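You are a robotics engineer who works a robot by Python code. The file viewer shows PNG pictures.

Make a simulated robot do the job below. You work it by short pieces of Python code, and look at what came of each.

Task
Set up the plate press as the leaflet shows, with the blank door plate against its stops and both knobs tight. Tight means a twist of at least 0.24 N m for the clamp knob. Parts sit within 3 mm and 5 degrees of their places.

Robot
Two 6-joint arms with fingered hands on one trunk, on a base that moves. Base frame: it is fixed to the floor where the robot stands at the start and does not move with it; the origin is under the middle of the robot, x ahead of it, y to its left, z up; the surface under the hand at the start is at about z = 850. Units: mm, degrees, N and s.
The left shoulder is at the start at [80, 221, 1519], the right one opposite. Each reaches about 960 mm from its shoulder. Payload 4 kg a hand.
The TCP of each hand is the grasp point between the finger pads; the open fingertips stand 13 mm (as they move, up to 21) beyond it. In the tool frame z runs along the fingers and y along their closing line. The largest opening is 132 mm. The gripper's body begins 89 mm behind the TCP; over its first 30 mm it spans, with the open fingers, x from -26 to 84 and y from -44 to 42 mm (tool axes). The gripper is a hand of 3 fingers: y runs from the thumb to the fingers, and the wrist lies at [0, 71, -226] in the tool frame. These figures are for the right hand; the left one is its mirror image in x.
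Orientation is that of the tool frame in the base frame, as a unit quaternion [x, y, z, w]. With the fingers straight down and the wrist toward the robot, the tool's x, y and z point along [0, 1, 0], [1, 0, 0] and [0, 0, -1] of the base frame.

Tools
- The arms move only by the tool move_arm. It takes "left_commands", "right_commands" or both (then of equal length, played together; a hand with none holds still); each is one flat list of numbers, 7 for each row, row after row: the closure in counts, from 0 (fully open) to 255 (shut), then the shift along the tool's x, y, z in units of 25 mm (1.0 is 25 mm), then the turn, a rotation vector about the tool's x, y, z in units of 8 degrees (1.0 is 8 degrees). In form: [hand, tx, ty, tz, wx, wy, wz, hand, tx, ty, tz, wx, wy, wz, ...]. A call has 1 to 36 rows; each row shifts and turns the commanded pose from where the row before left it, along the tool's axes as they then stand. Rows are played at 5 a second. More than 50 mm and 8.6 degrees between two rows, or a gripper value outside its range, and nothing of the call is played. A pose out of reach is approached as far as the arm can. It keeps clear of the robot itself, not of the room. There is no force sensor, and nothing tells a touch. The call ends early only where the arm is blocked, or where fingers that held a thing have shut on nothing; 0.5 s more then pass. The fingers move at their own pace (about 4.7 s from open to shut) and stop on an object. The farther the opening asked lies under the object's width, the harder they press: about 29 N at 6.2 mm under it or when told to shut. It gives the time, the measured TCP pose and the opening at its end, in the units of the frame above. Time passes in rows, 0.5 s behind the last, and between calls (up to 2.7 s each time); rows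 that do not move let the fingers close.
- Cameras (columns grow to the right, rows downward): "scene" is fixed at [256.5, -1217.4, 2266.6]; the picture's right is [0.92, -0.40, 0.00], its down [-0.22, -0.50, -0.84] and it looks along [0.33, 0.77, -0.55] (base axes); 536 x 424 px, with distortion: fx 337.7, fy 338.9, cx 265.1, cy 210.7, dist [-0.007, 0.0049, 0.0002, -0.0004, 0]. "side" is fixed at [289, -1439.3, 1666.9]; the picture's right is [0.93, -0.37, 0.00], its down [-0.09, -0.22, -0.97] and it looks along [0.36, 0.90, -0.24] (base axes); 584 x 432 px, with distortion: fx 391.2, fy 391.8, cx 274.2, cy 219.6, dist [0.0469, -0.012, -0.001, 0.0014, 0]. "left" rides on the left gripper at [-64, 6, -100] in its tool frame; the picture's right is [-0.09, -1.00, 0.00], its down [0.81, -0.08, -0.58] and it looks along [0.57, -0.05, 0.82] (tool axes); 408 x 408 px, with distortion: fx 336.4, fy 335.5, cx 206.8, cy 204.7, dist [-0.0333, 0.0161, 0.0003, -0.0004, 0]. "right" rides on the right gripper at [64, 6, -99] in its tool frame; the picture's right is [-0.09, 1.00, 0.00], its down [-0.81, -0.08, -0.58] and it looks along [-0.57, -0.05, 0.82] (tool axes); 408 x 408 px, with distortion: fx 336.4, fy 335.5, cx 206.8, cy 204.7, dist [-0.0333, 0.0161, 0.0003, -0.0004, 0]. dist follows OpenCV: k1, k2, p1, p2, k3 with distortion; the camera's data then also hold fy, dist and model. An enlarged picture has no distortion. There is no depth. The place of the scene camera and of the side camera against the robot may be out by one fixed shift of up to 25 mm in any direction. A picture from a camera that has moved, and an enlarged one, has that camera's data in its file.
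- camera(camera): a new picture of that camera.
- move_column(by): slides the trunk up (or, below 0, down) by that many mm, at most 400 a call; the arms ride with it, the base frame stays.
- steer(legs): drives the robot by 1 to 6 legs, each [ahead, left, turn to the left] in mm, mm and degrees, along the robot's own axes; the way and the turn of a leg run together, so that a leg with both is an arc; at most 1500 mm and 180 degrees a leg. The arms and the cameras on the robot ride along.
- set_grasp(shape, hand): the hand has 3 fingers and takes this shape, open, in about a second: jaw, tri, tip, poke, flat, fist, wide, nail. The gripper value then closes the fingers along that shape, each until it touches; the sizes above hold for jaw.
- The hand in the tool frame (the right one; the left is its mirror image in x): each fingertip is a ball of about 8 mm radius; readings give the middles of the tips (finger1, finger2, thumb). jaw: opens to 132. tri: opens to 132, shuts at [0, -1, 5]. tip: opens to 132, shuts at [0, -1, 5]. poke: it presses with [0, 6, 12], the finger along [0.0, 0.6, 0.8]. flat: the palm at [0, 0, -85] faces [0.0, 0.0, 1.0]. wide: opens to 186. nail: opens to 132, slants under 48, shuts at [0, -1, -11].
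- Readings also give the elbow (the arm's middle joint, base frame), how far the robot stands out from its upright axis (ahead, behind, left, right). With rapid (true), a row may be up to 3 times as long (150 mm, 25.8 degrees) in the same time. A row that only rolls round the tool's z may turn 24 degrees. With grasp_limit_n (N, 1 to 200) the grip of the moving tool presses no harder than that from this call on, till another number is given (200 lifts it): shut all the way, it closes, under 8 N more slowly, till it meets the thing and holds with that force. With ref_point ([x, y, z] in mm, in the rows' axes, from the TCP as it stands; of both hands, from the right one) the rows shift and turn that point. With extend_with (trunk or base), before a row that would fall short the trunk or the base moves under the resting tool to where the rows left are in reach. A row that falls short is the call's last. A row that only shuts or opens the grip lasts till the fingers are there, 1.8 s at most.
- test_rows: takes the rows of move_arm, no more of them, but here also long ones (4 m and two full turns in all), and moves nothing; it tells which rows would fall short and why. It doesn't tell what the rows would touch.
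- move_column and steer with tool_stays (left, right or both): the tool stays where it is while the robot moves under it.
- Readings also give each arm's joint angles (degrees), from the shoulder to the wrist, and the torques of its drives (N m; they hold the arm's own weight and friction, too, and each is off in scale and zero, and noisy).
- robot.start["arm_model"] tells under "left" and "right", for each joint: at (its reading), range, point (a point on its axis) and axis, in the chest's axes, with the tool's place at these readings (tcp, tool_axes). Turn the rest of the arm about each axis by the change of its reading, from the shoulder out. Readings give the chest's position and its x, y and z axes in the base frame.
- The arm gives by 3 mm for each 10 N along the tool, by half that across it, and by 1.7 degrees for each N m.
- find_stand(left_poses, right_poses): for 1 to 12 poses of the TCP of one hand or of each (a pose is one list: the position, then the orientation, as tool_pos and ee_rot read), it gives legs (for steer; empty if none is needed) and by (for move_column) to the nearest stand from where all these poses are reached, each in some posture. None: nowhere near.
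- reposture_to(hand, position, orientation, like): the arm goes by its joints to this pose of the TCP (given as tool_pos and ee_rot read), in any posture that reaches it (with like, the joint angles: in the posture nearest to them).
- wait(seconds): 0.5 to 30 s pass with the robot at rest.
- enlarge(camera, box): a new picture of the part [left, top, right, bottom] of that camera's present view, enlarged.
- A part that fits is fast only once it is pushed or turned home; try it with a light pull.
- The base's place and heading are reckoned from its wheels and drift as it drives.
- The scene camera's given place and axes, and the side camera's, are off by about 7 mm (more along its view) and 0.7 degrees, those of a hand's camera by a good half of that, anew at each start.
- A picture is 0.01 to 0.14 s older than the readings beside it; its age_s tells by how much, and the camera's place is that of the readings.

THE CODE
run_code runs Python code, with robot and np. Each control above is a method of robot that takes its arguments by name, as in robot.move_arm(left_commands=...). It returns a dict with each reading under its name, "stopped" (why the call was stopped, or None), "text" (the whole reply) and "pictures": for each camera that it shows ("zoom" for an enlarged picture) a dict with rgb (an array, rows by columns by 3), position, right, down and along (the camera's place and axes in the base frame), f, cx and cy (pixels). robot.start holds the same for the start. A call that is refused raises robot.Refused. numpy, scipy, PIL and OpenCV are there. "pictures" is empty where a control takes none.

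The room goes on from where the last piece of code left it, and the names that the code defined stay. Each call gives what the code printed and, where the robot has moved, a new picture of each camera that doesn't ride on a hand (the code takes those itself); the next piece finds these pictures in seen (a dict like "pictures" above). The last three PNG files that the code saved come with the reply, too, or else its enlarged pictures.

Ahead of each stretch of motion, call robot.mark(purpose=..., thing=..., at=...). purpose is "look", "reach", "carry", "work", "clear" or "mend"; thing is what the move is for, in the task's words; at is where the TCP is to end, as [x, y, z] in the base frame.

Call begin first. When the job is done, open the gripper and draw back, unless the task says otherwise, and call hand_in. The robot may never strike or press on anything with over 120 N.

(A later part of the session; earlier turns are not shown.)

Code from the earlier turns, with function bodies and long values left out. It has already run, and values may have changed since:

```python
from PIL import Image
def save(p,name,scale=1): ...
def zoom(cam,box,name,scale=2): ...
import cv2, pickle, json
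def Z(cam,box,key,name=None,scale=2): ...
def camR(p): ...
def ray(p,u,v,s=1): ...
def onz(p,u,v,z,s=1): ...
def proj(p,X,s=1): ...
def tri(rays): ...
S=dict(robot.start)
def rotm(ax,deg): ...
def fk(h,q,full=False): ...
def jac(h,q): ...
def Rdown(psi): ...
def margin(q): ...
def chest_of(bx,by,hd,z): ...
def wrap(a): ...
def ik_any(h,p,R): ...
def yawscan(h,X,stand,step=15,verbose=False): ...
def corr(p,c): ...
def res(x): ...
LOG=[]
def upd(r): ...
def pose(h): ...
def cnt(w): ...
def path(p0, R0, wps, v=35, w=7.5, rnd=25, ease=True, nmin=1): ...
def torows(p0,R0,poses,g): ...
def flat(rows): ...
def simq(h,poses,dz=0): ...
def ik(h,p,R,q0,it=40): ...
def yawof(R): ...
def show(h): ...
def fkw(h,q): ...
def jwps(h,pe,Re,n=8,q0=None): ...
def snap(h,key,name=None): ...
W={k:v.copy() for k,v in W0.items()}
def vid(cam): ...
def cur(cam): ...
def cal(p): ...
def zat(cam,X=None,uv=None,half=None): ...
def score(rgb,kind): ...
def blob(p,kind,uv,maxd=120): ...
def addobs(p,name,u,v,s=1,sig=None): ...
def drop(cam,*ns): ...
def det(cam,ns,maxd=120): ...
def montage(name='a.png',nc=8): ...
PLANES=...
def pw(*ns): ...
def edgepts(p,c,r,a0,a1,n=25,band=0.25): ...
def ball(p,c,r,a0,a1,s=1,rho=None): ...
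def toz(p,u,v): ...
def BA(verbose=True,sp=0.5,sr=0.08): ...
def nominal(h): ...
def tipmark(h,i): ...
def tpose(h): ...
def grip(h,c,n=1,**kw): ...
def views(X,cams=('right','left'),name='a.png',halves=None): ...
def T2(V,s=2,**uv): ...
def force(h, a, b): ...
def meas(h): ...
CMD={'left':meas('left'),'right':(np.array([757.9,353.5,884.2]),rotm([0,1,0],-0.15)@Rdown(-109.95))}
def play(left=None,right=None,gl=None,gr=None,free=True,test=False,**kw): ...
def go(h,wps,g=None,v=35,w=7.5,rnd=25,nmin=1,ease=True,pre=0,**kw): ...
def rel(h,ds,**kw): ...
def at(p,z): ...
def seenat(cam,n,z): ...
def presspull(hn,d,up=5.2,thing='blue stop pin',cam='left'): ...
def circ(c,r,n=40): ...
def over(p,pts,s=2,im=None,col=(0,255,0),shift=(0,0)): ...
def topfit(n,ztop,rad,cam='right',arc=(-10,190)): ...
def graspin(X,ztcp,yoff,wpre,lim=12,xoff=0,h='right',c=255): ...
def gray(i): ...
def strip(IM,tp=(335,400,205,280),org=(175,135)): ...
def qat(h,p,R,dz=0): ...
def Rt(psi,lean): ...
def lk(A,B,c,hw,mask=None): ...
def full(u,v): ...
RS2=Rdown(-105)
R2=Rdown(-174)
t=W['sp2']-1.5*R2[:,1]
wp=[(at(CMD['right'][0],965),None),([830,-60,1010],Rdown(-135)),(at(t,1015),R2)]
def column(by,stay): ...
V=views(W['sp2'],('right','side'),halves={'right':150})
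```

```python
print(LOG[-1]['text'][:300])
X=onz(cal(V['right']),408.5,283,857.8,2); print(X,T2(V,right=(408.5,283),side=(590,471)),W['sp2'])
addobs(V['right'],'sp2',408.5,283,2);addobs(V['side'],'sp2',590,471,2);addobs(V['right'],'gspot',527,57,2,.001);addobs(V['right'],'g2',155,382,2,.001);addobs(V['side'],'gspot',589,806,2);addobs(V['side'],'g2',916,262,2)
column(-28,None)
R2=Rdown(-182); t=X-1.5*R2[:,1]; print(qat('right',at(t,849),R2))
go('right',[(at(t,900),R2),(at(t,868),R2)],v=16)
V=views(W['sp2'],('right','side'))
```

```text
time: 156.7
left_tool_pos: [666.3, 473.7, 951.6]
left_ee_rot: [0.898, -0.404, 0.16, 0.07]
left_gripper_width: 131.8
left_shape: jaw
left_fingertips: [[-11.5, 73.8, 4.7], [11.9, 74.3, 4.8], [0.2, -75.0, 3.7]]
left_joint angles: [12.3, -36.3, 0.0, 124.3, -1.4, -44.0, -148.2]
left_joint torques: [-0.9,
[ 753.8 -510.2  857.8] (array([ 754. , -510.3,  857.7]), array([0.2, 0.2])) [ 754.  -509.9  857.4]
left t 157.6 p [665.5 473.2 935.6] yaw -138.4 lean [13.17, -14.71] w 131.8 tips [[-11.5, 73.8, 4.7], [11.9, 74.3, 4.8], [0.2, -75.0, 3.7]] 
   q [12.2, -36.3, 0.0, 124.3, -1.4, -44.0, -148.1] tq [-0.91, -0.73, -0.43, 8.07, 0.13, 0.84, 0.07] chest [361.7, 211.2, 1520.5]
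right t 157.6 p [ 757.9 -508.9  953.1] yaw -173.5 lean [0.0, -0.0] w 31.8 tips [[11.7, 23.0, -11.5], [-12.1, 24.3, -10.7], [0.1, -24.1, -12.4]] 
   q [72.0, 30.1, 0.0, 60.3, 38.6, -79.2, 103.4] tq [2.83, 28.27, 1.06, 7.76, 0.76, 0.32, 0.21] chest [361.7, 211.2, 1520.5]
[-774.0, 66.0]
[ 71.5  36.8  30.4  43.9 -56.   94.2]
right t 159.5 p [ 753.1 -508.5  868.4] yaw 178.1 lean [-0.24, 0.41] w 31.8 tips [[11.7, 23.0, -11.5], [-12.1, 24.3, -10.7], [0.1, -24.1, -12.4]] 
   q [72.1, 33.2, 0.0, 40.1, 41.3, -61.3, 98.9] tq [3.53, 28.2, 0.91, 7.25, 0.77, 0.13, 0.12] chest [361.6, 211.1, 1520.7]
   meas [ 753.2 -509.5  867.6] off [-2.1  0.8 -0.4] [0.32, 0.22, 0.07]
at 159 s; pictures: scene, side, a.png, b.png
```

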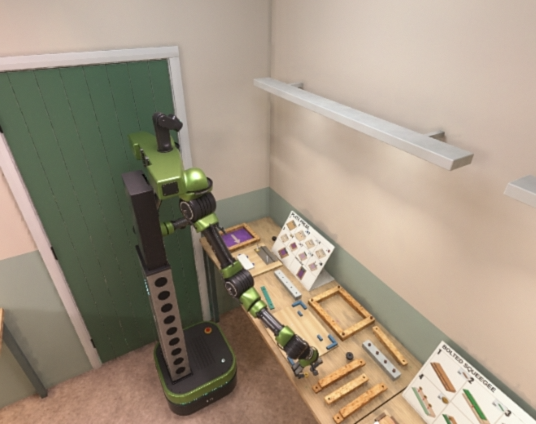

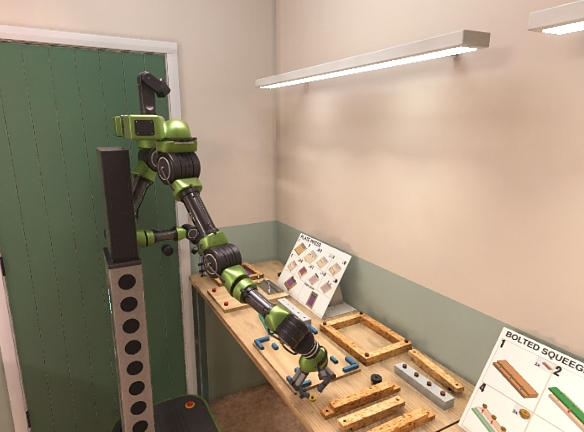

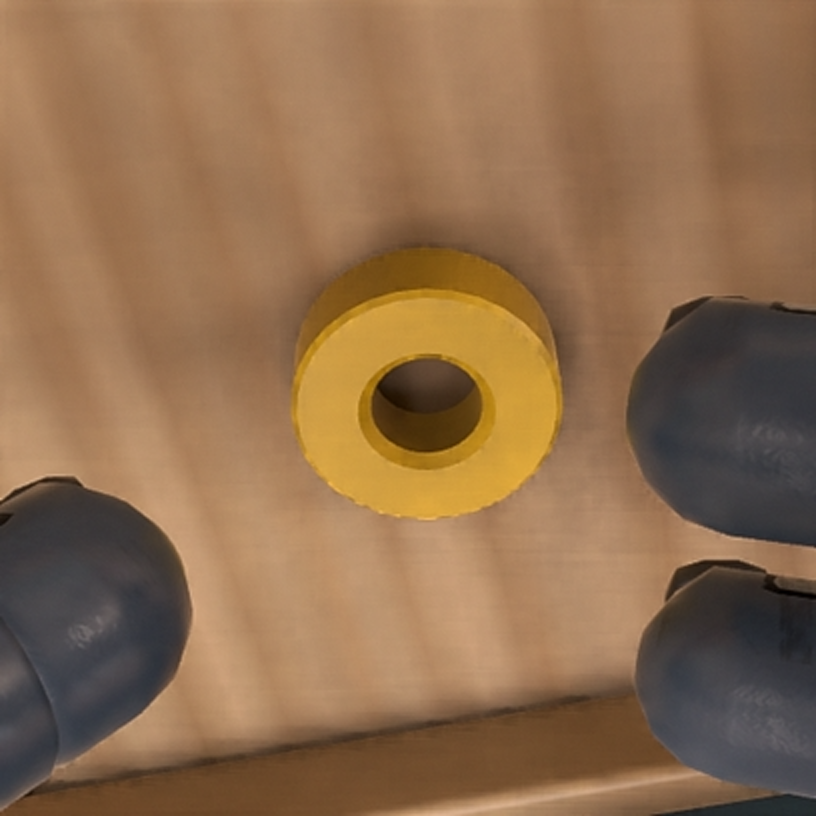

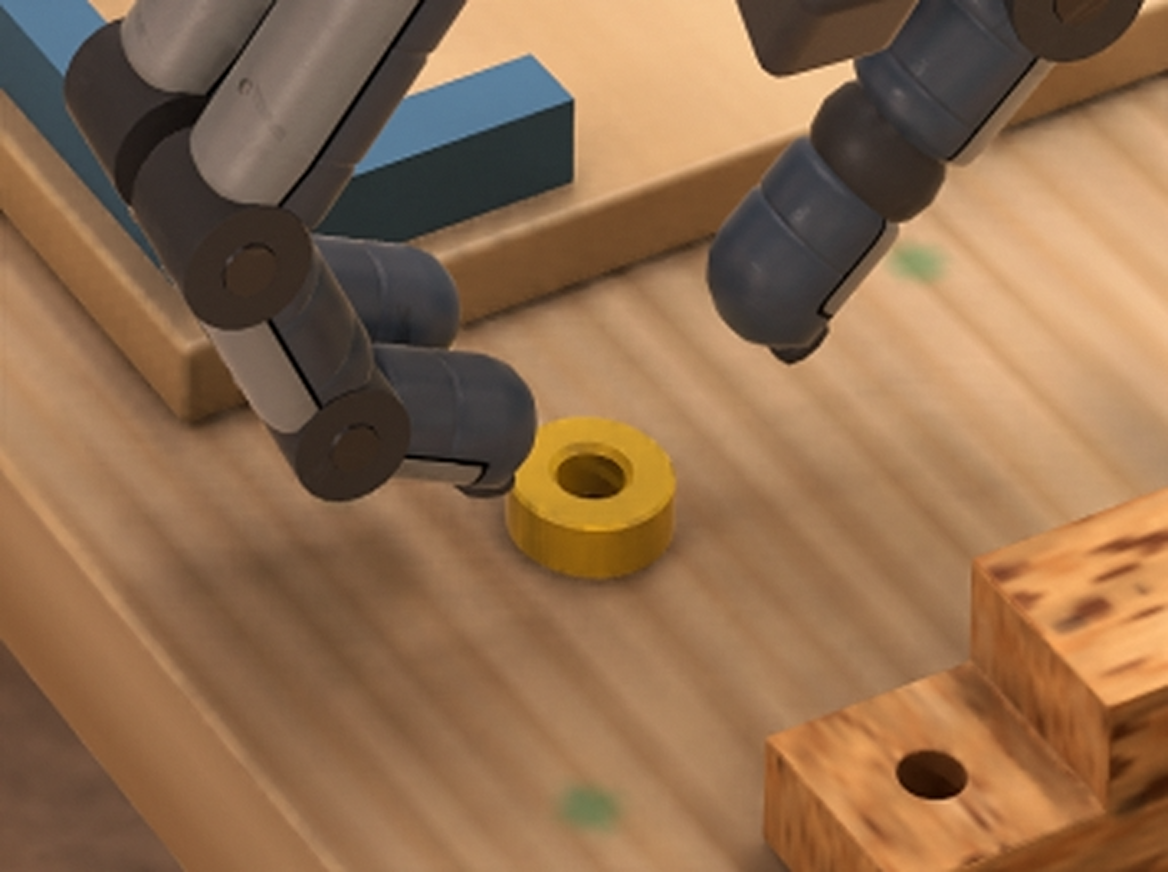

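```python
X,e=T2(V,right=(427.5,409),side=(590,471)); X2=onz(cal(V['right']),427.5,409,857.8,2); tp,R=tpose('right'); print(X,e,X2,tp, np.linalg.norm(onz(cal(V['right']),292,409,857.3,2)-onz(cal(V['right']),563,409,857.3,2)))
d=at(X2-1.7*R[:,1]+0.3*R[:,0],848.6)-tp; d[2]=848.6-(tp[2]+CMD['right'][0][2])/2; print(d)
p,Rc=CMD['right']; ps=path(p,Rc,[(p+d*[1,1,.6],None),(p+d,None)],v=5); n=len(ps)
play(right=ps+[ps[-1]]*2,gr=[cnt(31)]*n+[255],grasp_limit_n=5,free=False)
za=zat('right',W['sp2'],half=85)
robot.mark(purpose='carry',thing='yellow spacer',at=at(W['stR_top'],873).tolist())
rel('right',[[0,0,10]],v=5,free=False)
V=views(W['sp2']+[0,0,10],('right','side')); save(za,'c.png',2)
```

```text
[ 752.8 -512.   859.5] [0.5 0.5] [ 752.6 -510.5  857.8] [ 753.3 -510.   867.2] 21.991324221536427
[  1.   -0.8 -18.9]
right t 162.3 p [ 755.8 -509.8  848.1] yaw 178.1 lean [-0.24, 0.25] w 14.5 tips [[12.9, 13.8, -11.9], [-11.9, 14.6, -11.4], [-0.9, -15.6, -12.5]] 
   q [71.9, 36.9, 0.0, 30.1, 44.0, -56.5, 93.9] tq [2.39, 28.03, 0.08, 7.45, 0.55, -0.11, 0.32] chest [361.6, 211.2, 1520.7]
   meas [ 756.2 -510.2  847.4] off [ 0.7  0.5 -1.5] [0.13, 0.18, 0.02]
right t 163.4 p [ 756.2 -509.3  857.8] yaw 178.1 lean [-0.24, 0.25] w 14.4 tips [[12.9, 13.8, -11.9], [-11.7, 14.6, -10.4], [-0.9, -15.6, -12.5]] 
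   q [71.9, 35.0, 0.0, 35.4, 42.5, -58.9, 96.7] tq [1.65, 27.25, 1.21, 8.21, 0.54, -0.06, 0.22] chest [361.5, 211.4, 1520.7]
   meas [ 756.7 -510.4  858.4] off [ 1.2  0.3 -0.5] [0.09, 0.16, 0.04]
at 163 s; pictures: scene, side, a.png, b.png, c.png
```

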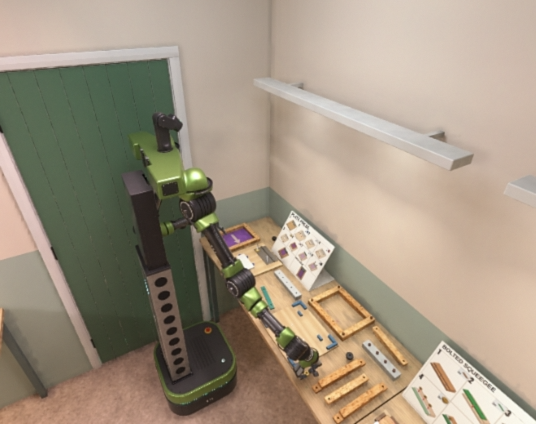

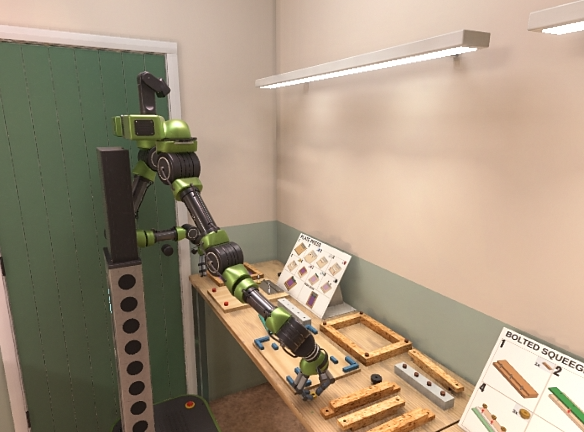

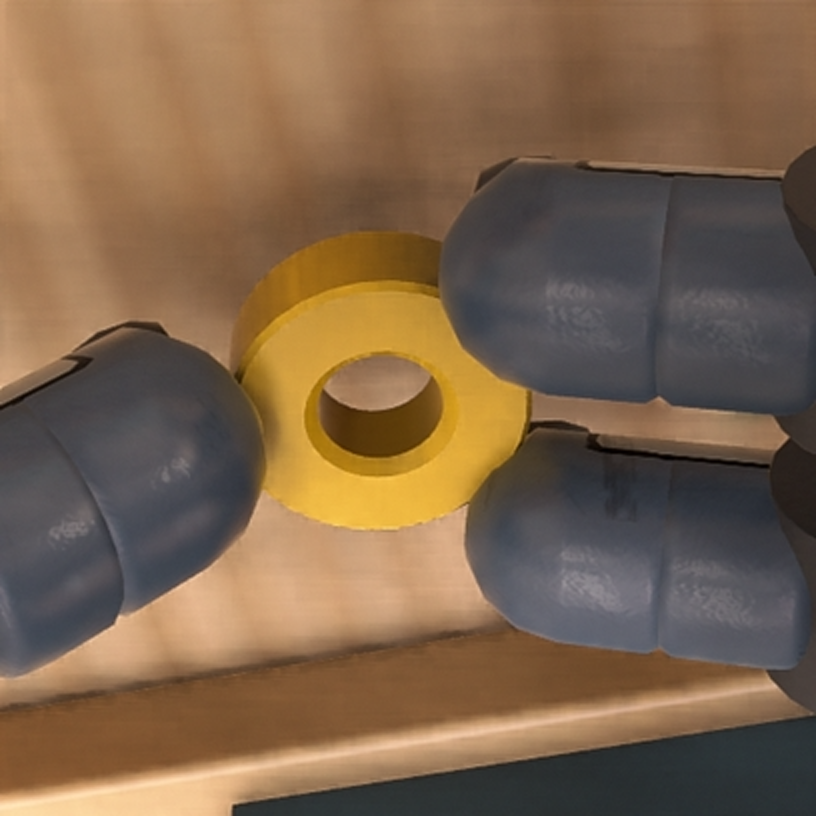

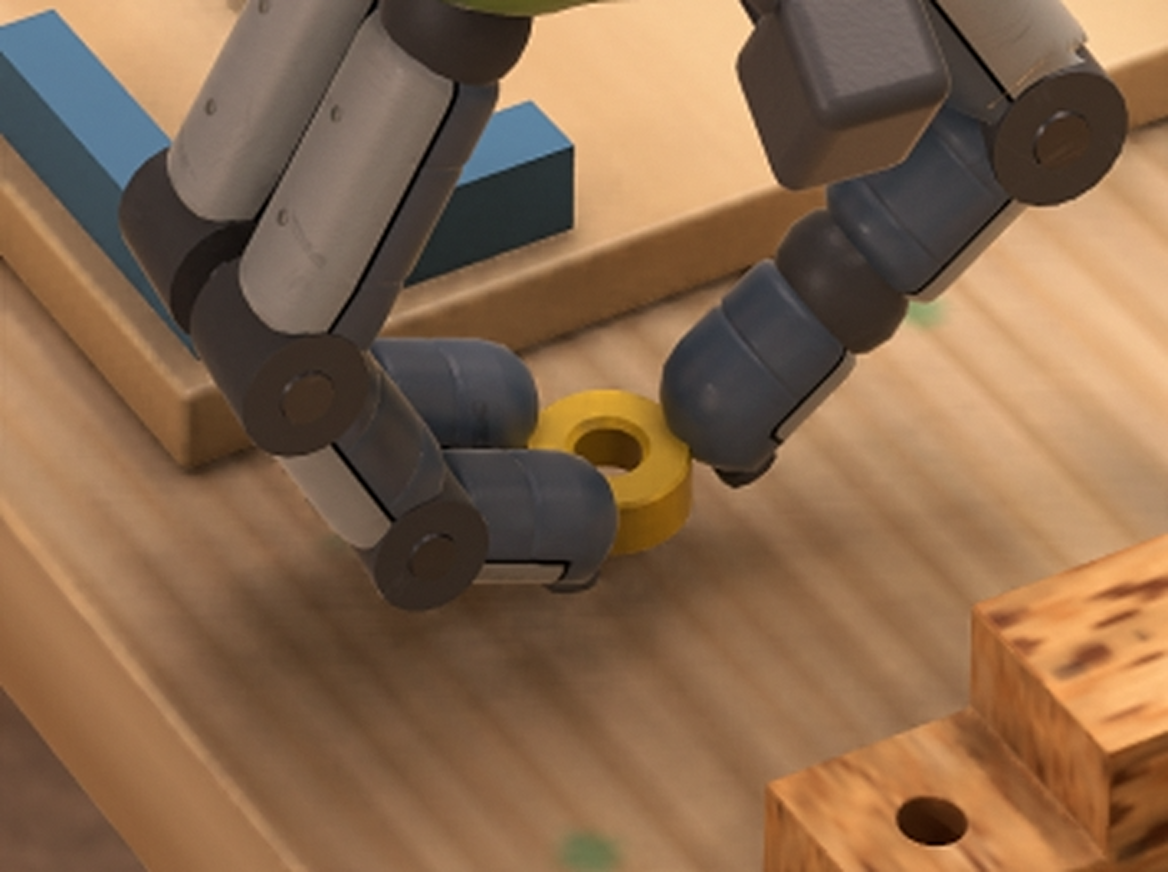

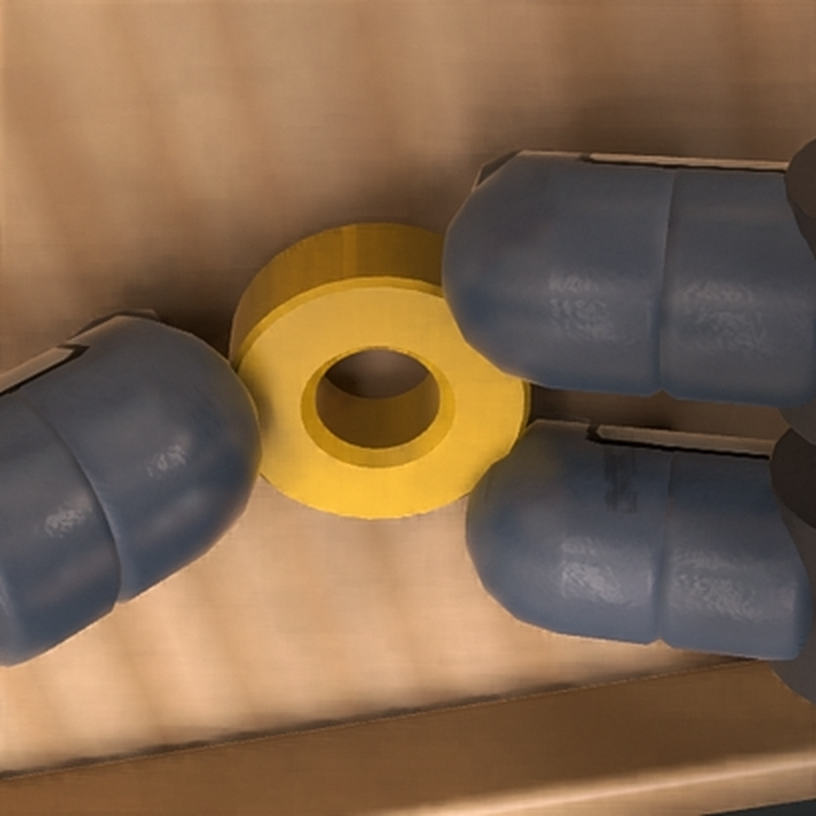

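```python
RS2=Rdown(-112); t=W['stR_top']-1.2*RS2[:,1]+1.0*RS2[:,0]
go('right',[(at(CMD['right'][0],925),None),([815,-200,950],Rdown(-152)),(at(t+[-4,-20,0],948),RS2),(at(t,932),RS2)],v=[14,38,38,10],rnd=25)
V=views(W['stR_top']+[0,0,6],('right','left','side'))
```

```text
right t 170.1 p [895.5 227.4 929.9] yaw -112.5 lean [0.22, -0.04] w 14.2 tips [[11.8, 13.8, -11.0], [-11.7, 13.6, -11.6], [0.0, -16.8, -11.1]] 
   q [-16.1, 8.2, 0.0, 88.3, 29.6, -69.0, 130.0] tq [3.0, 18.48, 1.06, 9.44, 0.69, 0.47, 0.18] chest [362.8, 213.6, 1521.1]
   meas [895.7 227.9 930.4] off [ 3.4  1.1 -1.6] [-0.07, -0.23, -0.44]
at 170 s; pictures: scene, side, a.png, b.png, c.png
```

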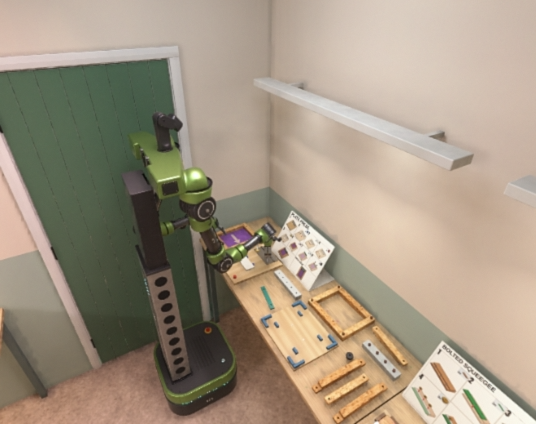

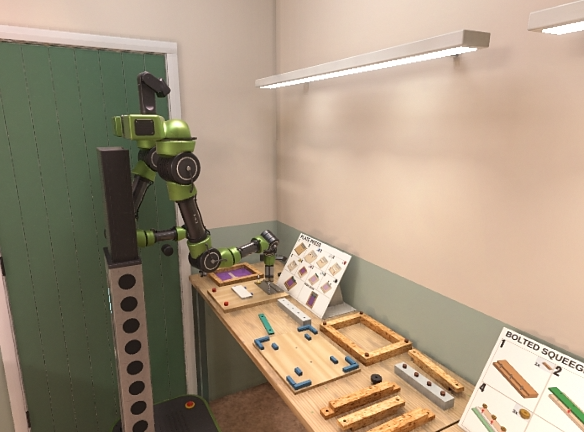

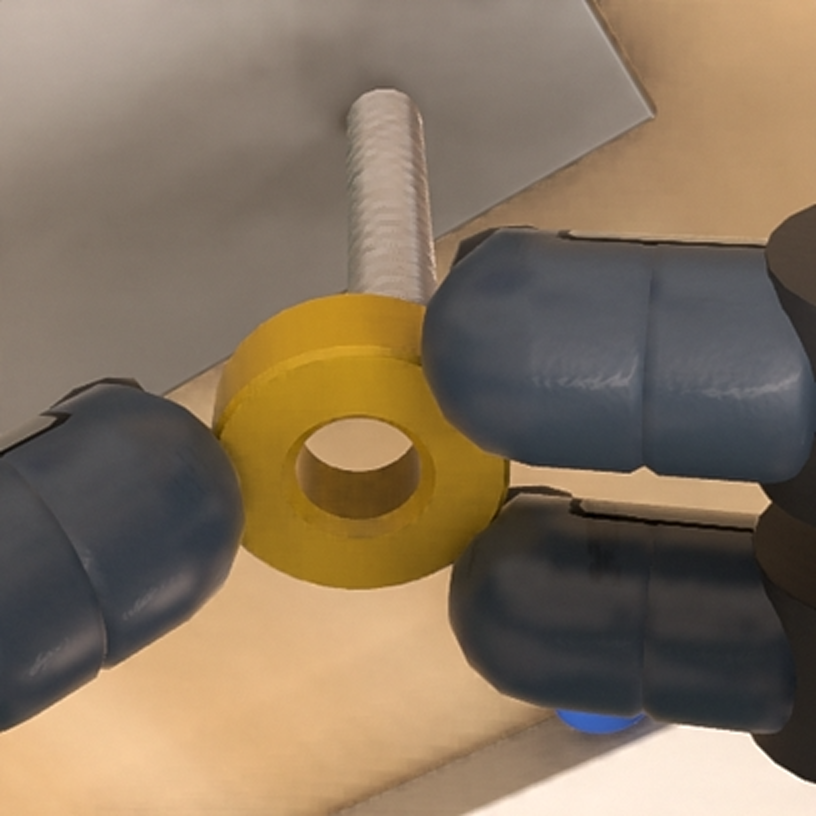

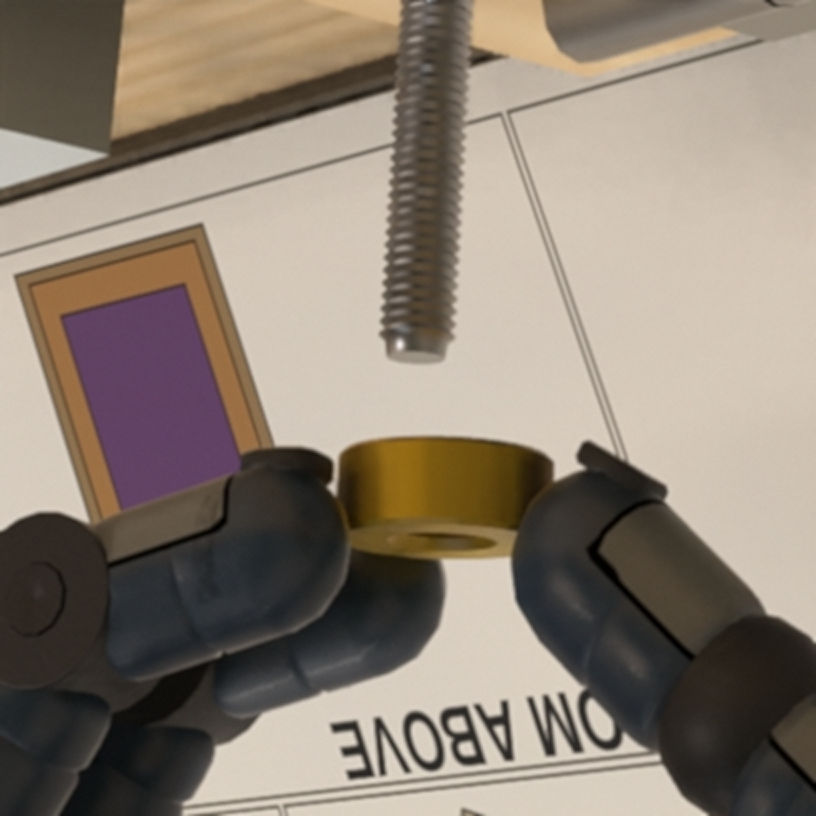

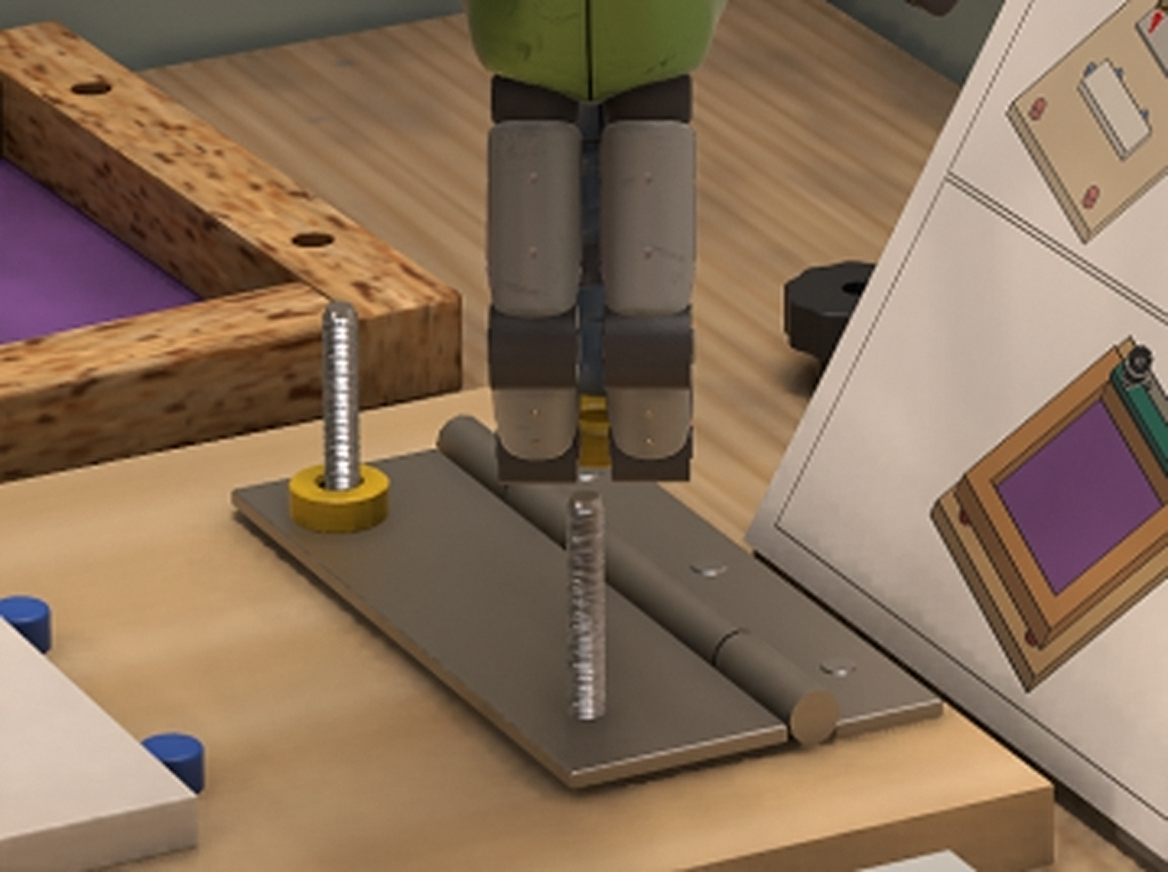

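```python
def vline(V,top,base,L=49.4):
    rs=[]
    for c,p in top.items(): rs.append(ray(cal(V[c]),*p,2))
    for c,p in base.items():
        o,d=ray(cal(V[c]),*p,2); rs.append((o+[0,0,L],d))
    return tri(rs)
st=vline(V,{'left':(416,357)},{'right':(385,125)}); sp=T2(V,left=(442,540),right=(360,476)); d=st[0]-sp[0]; print(st,sp,d)
a=onz(cal(V['right']),360,476,922-d[2],2); b_=onz(cal(V['right']),385,125,872.6,2); print(b_-a, proj(cal(V['right']),[b_+[0,0,37]],2),proj(cal(V['side']),[st[0],sp[0]],2))
addobs(V['left'],'stR_top',416,357,2); addobs(V['side'],'stR_top',584,496,2); addobs(V['side'],'stL_top',339,307,2); addobs(V['right'],'stR_bot',385,125,2,.001)
d[:2]=(d[:2]+(b_-a)[:2])/2; assert np.linalg.norm(d[:2])<5
rel('right',[[d[0],d[1],-4],[d[0],d[1],d[2]+1]],v=4,free=False)
V=views(W['stR_top'],('right','left'))
```

```text
(array([890.3, 227.2, 922.9]), [np.float64(0.3050313997605897), np.float64(0.3050313997605476)]) (array([894.5, 228.3, 939.4]), array([0.4, 0.4])) [ -4.2  -1.1 -16.6]
[ -4.1  -1.3 -66. ] [[392.3 304.6]] [[579.8 490.6]
 [596.2 411.2]]
right t 171.6 p [890.9 225.3 915.8] yaw -112.4 lean [-0.02, -0.11] w 14.1 tips [[12.3, 14.9, -10.8], [-11.7, 13.6, -11.6], [0.2, -16.7, -11.7]] 
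   q [-16.1, 7.6, 0.0, 86.7, 30.0, -67.1, 128.8] tq [3.76, 19.1, 0.58, 8.18, 0.52, 0.6, 0.18] chest [362.8, 213.6, 1521.1]
   meas [890.8 225.9 916.4] off [ 1.3 -0.2  0.6] [-0.08, 0.02, -0.22]
at 172 s; pictures: scene, side, a.png, b.png
```

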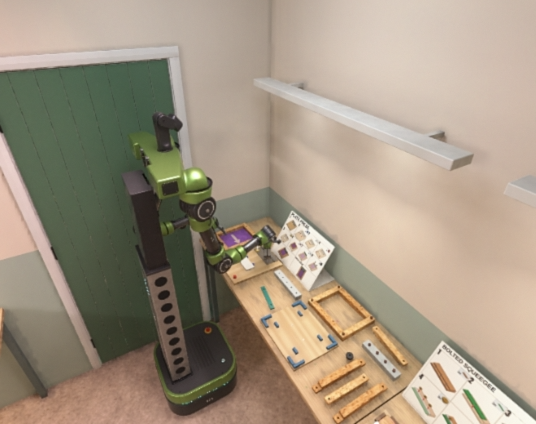

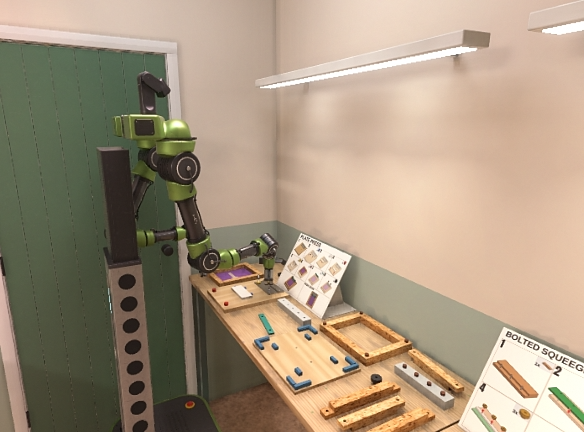

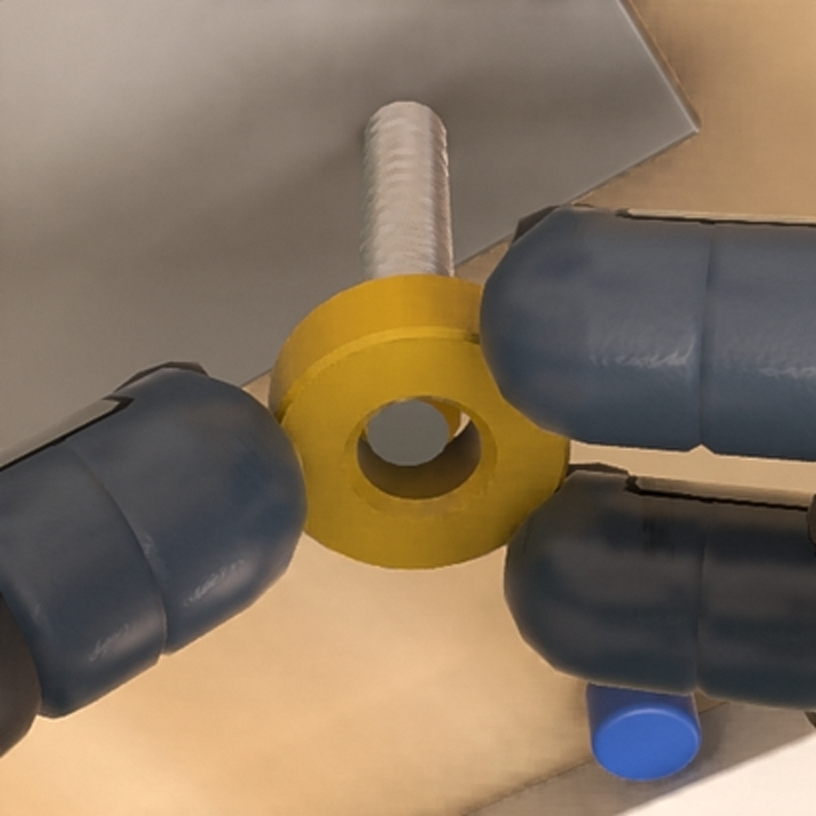

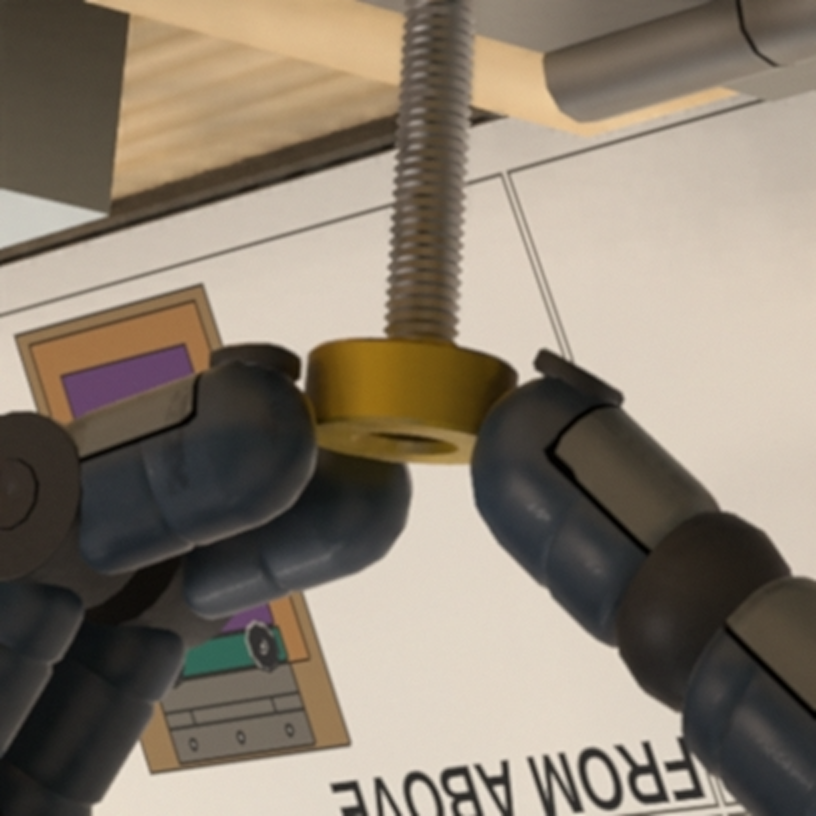

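```python
rel('right',[[0.7,1.0,-1],[0.7,1.0,-10]],v=3,rnd=1,free=False)
V=views(W['stR_top']-[0,0,8],('right','left'))
```

```text
right t 172.9 p [892.1 225.6 906.4] yaw -112.4 lean [0.09, -0.13] w 14.1 tips [[12.3, 14.9, -10.8], [-11.7, 13.6, -11.6], [0.2, -16.7, -11.7]] 
   q [-16.2, 7.8, 0.0, 84.8, 30.3, -65.5, 128.0] tq [2.71, 18.23, 0.65, 8.67, 0.44, 0.41, 0.3] chest [362.8, 213.5, 1521.1]
   meas [892.3 226.1 906.6] off [ 2.1 -0.9  0.8] [-0.15, -0.06, -0.25]
at 173 s; pictures: scene, side, a.png, b.png
```

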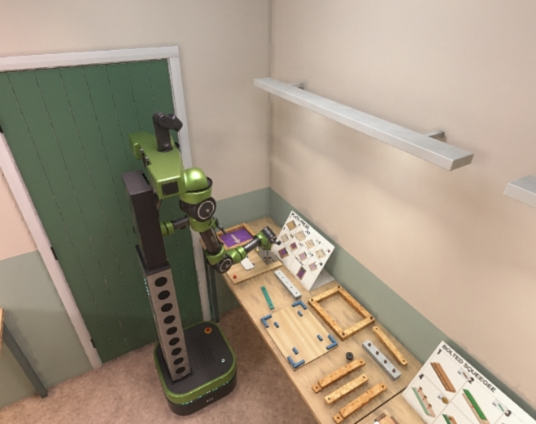

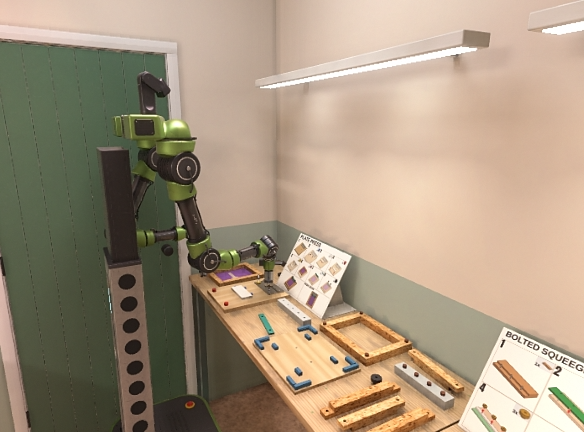

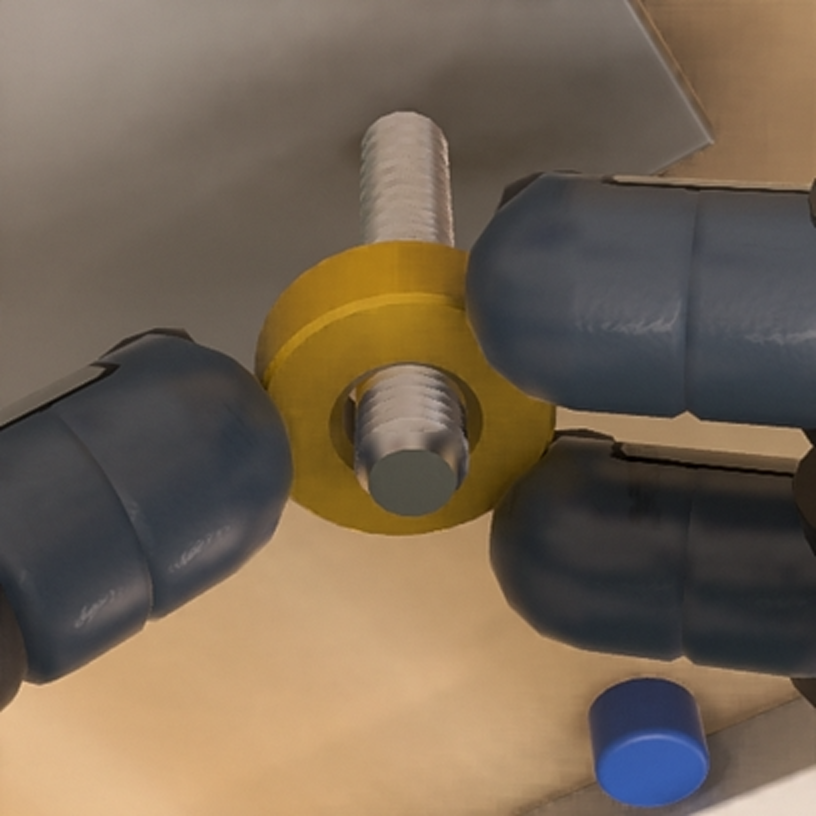

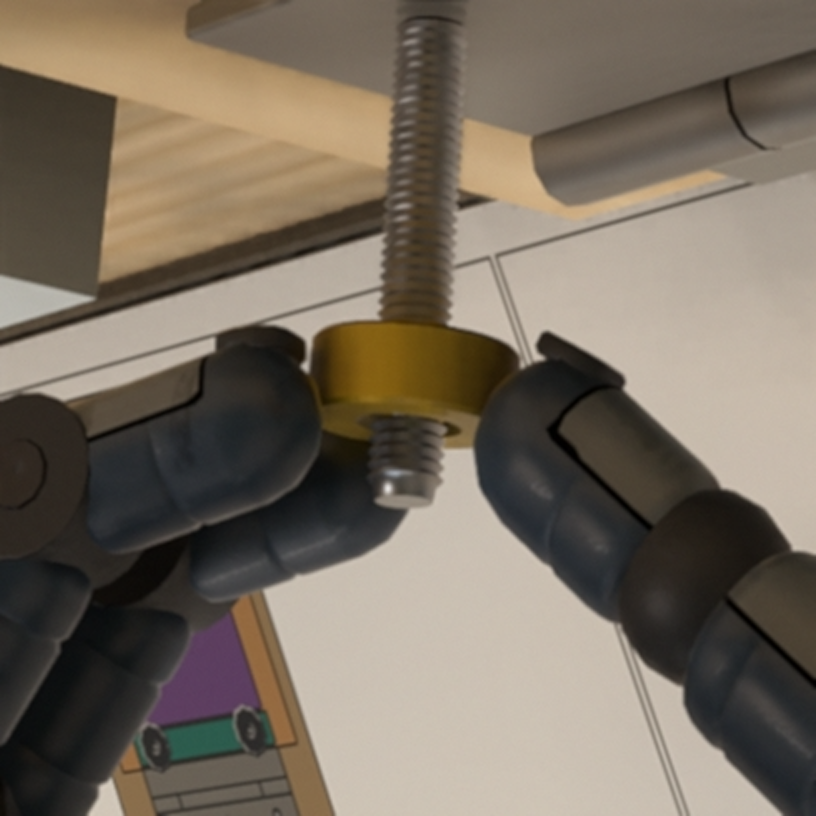

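```python
rel('right',[[-0.1,-0.2,-33]],v=8,free=False)
fa=zat('side',[790,530,870],half=36); fb=zat('scene',[790,530,870],half=36); save(fa,'a.png',2); save(fb,'b.png',2)
Image.fromarray(cv2.resize(np.hstack([cur('left')['rgb'],zat('left',W['stR_bot'])['rgb']]),None,fx=2,fy=2,interpolation=cv2.INTER_CUBIC)).save('c.png')
```

```text
right t 174.6 p [890.3 226.9 873. ] yaw -112.4 lean [0.22, -0.04] w 14.1 tips [[12.3, 14.9, -10.8], [-11.6, 14.3, -9.9], [0.2, -16.7, -11.7]] 
   q [-16.2, 8.5, 0.0, 78.4, 31.8, -60.6, 124.7] tq [2.05, 18.53, 0.49, 8.2, 0.85, 0.47, 0.2] chest [362.7, 213.4, 1521.1]
   meas [891.4 226.  873.7] off [ 1.3 -0.9  0.9] [-0.07, -0.12, -0.19]
at 175 s; pictures: scene, side, a.png, b.png, c.png
```

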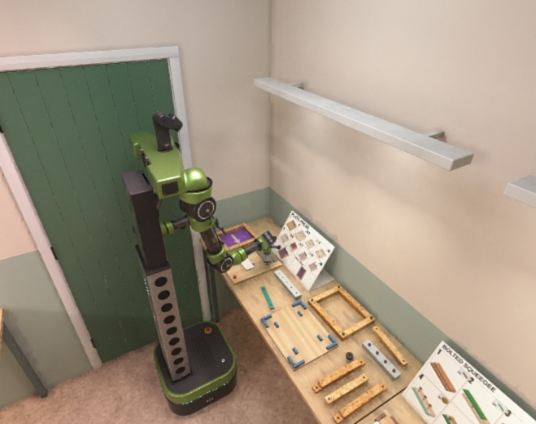

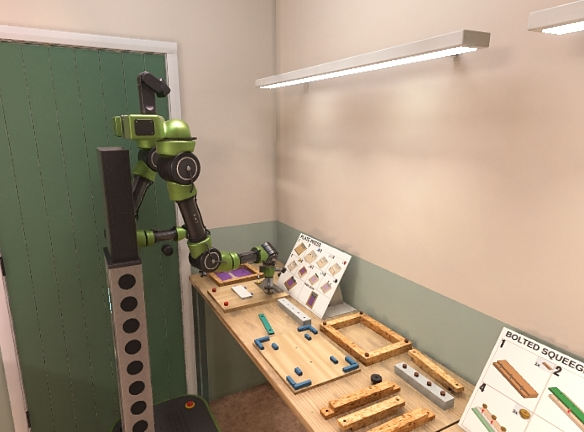

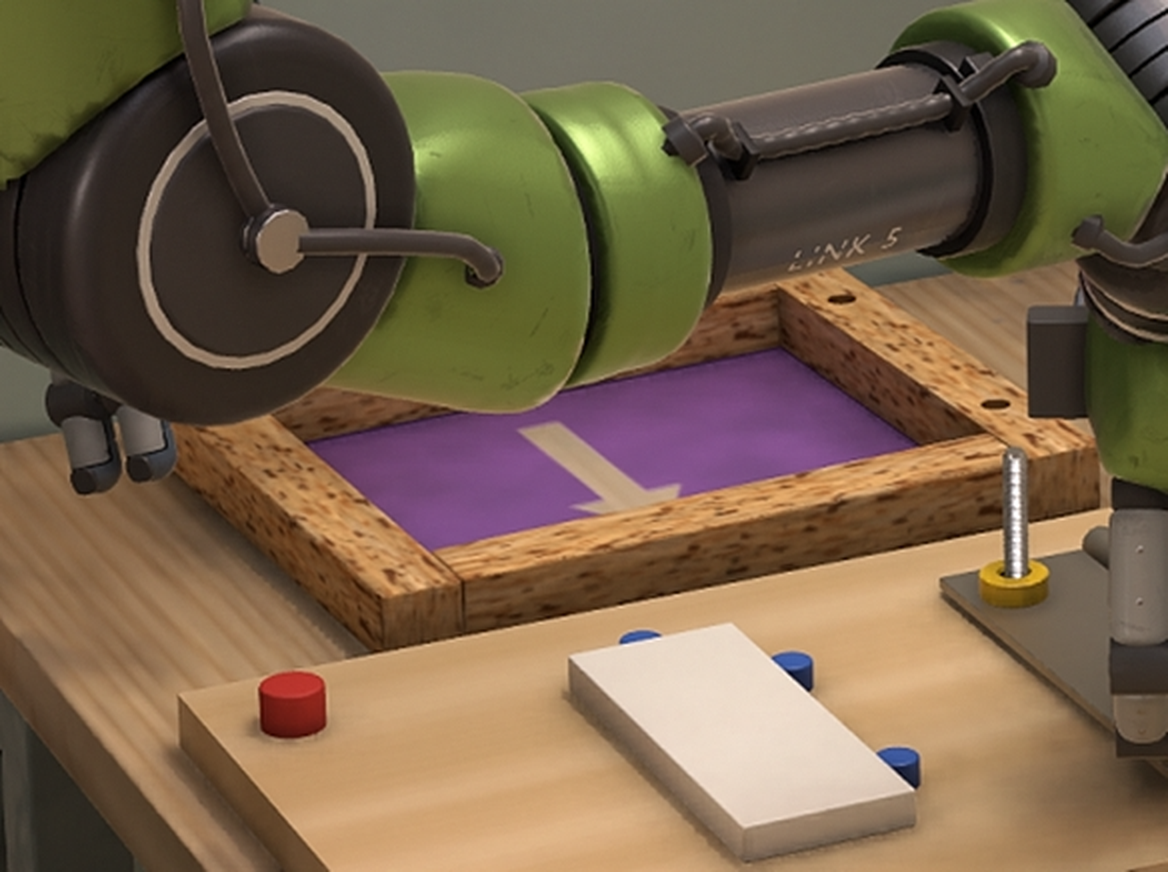

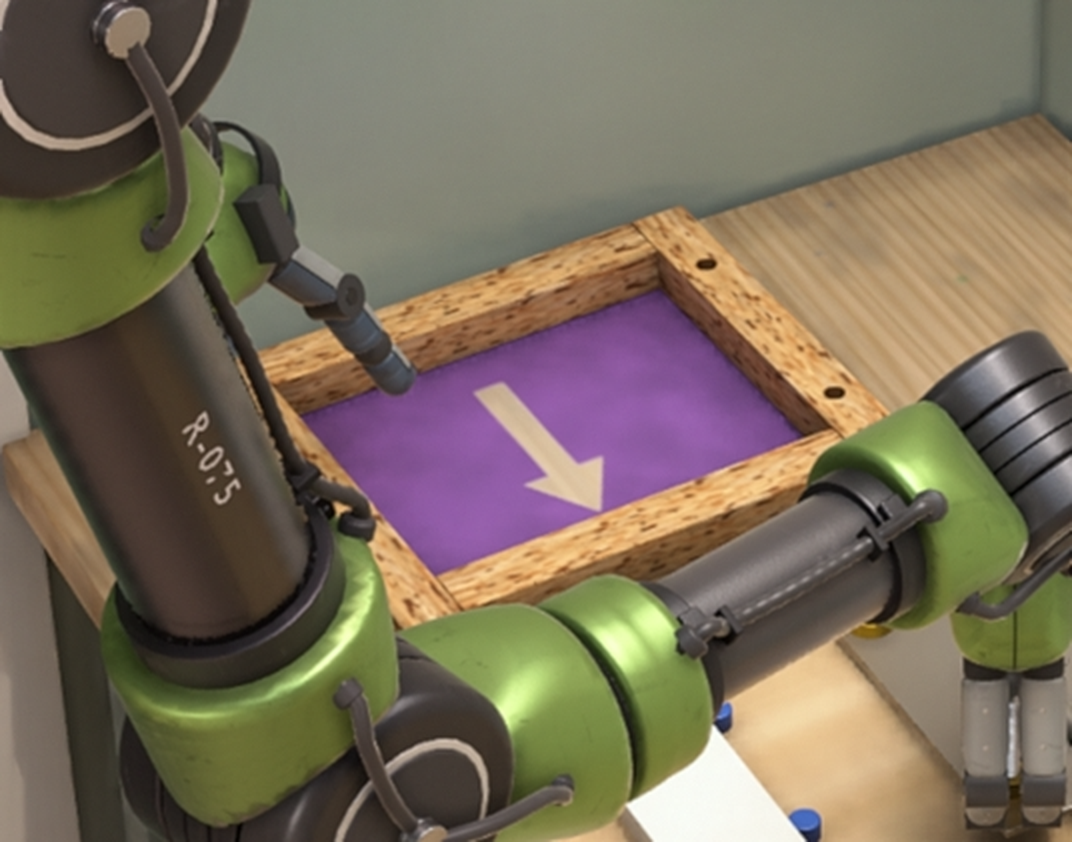

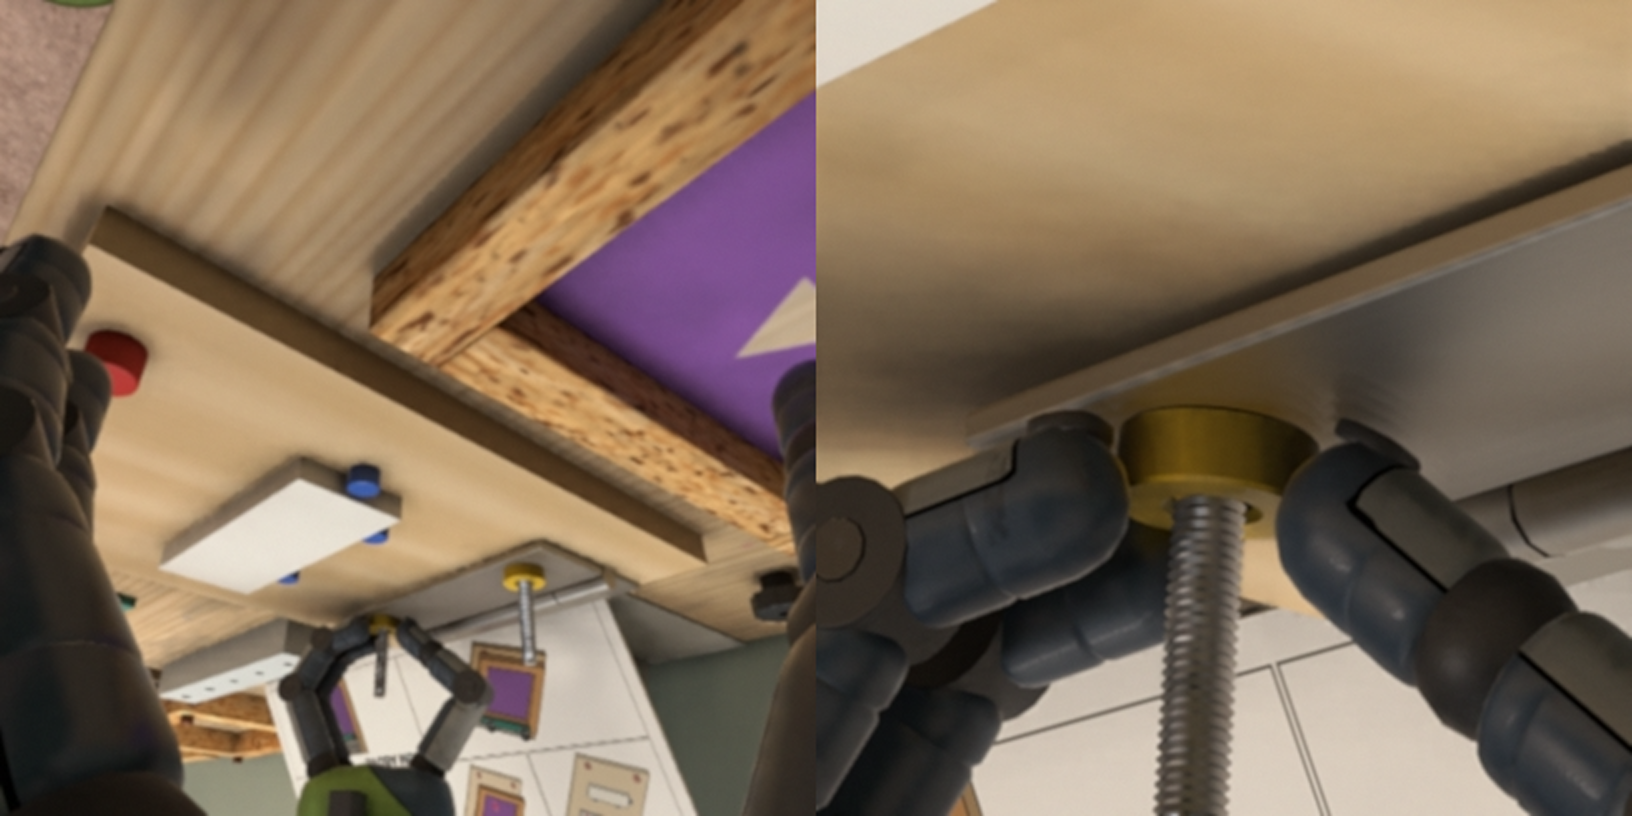

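```python
vl=cur('left')
FO={'fFR':[(fa,383,598),(vl,371,333)],'fiFR':[(fa,433,550),(fb,438,577),(vl,498,324)],'fiBR':[(fa,993,432),(fb,834,428)],'fiBL':[(fa,778,288),(fb,659,252)],'fBL':[(fb,681,207)],'fiFL':[(fb,272,385)],'fhL':[(fa,841,298.5),(fb,706,263)],'fhR':[(fa,995,403.5),(fb,834,392.5)],'cFL':[(fa,179,698),(vl,90,243)],'cBL':[(vl,707,563)]}
for n,oo in FO.items():
    W.setdefault(n,onz(cal(oo[0][0]),*oo[0][1:],874,2))
    for p,u,v in oo: addobs(p,n,u,v,2,0.0004 if p['cam']!='left' else 0.002)
PLANES['frame']=['fhR','fhL','frBR','fFR','fiFR','fiBR','fiBL','fBL','fiFL']
BA(); pw(*PLANES['frame'],'cFL','cBL','stL_top','stR_top','stR_bot','k1')
print('table corner',onz(cal(fb),1042,113,850,2),onz(cal(fb),5,447,850,2))
fv=W['fhL']-W['fhR']; print(np.linalg.norm(fv),np.linalg.norm(W['stL_top']-W['stR_top']),np.linalg.norm(W['barh1']-W['barh2'])); fv/=np.linalg.norm(fv); fu=np.cross(fv,[0,0,1]); f0=(W['fhL']+W['fhR'])/2
print('yaw',np.degrees(np.arctan2(fu[1],fu[0])),[np.degrees(np.arctan2(*(W[a]-W[b_])[1::-1])) for a,b_ in(('fiBR','fiFR'),('frBR','fFR'),('fiBL','fiFL'),('stL_top','stR_top'),('cBL','cFL'))])
for n in PLANES['frame']+['cFL','cBL']: print(n,(W[n]-f0)@fu,(W[n]-f0)@fv)
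print('hole dia',np.linalg.norm(onz(cal(fa),981,403.5,875,2)-onz(cal(fa),1010,403.5,875,2)))
```

```text
rms 0.50 bad []
{'scene': [-9.2, 0.35, -19.06, 0.15, 0.2, 0.12], 'side': [-14.32, -1.19, -5.53, 0.18, -0.29, 0.37], 'left': [-6.37, 1.95, -9.02, 0.22, -0.03, -0.16], 'right': [-1.43, -3.93, -3.91, -0.1, 0.29, -0.28]} {0: array([ 2.5,  0.5, -0.1])}
{'left@170.1': [0.02, -0.13, 0.06, 0.03, 0.0, 0.0], 'right@170.1': [-0.17, -0.37, -0.06, 0.03, -0.01, -0.0], 'left@174.6': [-0.28, 0.16, -0.12, -0.03, -0.02, 0.02]}
fhR [926.  505.7 873.6]; fhL [908.6 625.  873.6]; frBR [946.5 459.2 873.6]; fFR [692.  420.4 873.6]; fiFR [714.9 451.9 873.5]; fiBR [916.  480.7 873.6]; fiBL [890.6 643.3 873.6]; fBL [913.9 674.3 873.6]; fiFL [689.2 615.4 873.6]; cFL [617.5 383.1 867.9]; cBL [945.2 416.7 867.9]; stL_top [877.7 344.3 922.4]; stR_top [890.8 225.9 922.4]; stR_bot [890.7 227.5 872.7]; k1 [1034.4  426.5  873.6]
table corner [1123.3  710.8  850. ] [569.5 650.  850. ]
120.59093791417548 119.14639686278194 120.22044440122785
yaw 8.25504780735686 [np.float64(8.17420455947413), np.float64(8.6599539944142), np.float64(7.906489322416464), np.float64(96.2914984263524), np.float64(5.850060217127683)]
fhR 5.506527873403523e-15 -60.29546895708772
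fhL 2.6550394362910805e-15 60.29546895708777
frBR 13.679818947390018 -109.2625160843246
fFR -243.78327895828613 -111.0820244783854
fiFR -216.5569133167819 -83.25230912584138
fiBR -13.489470575688438 -83.53883388817934
fiBL -15.278885753481848 81.0198567256529
fBL 12.242214186955271 108.30251709227008
fiFL -218.59773633515775 82.25676085464212
cFL -322.85262576525173 -137.30572740700643
cBL 6.306295842254327 -151.13027784804848
hole dia 9.938168709951226
at 175 s; pictures: none, as the robot has not moved
```

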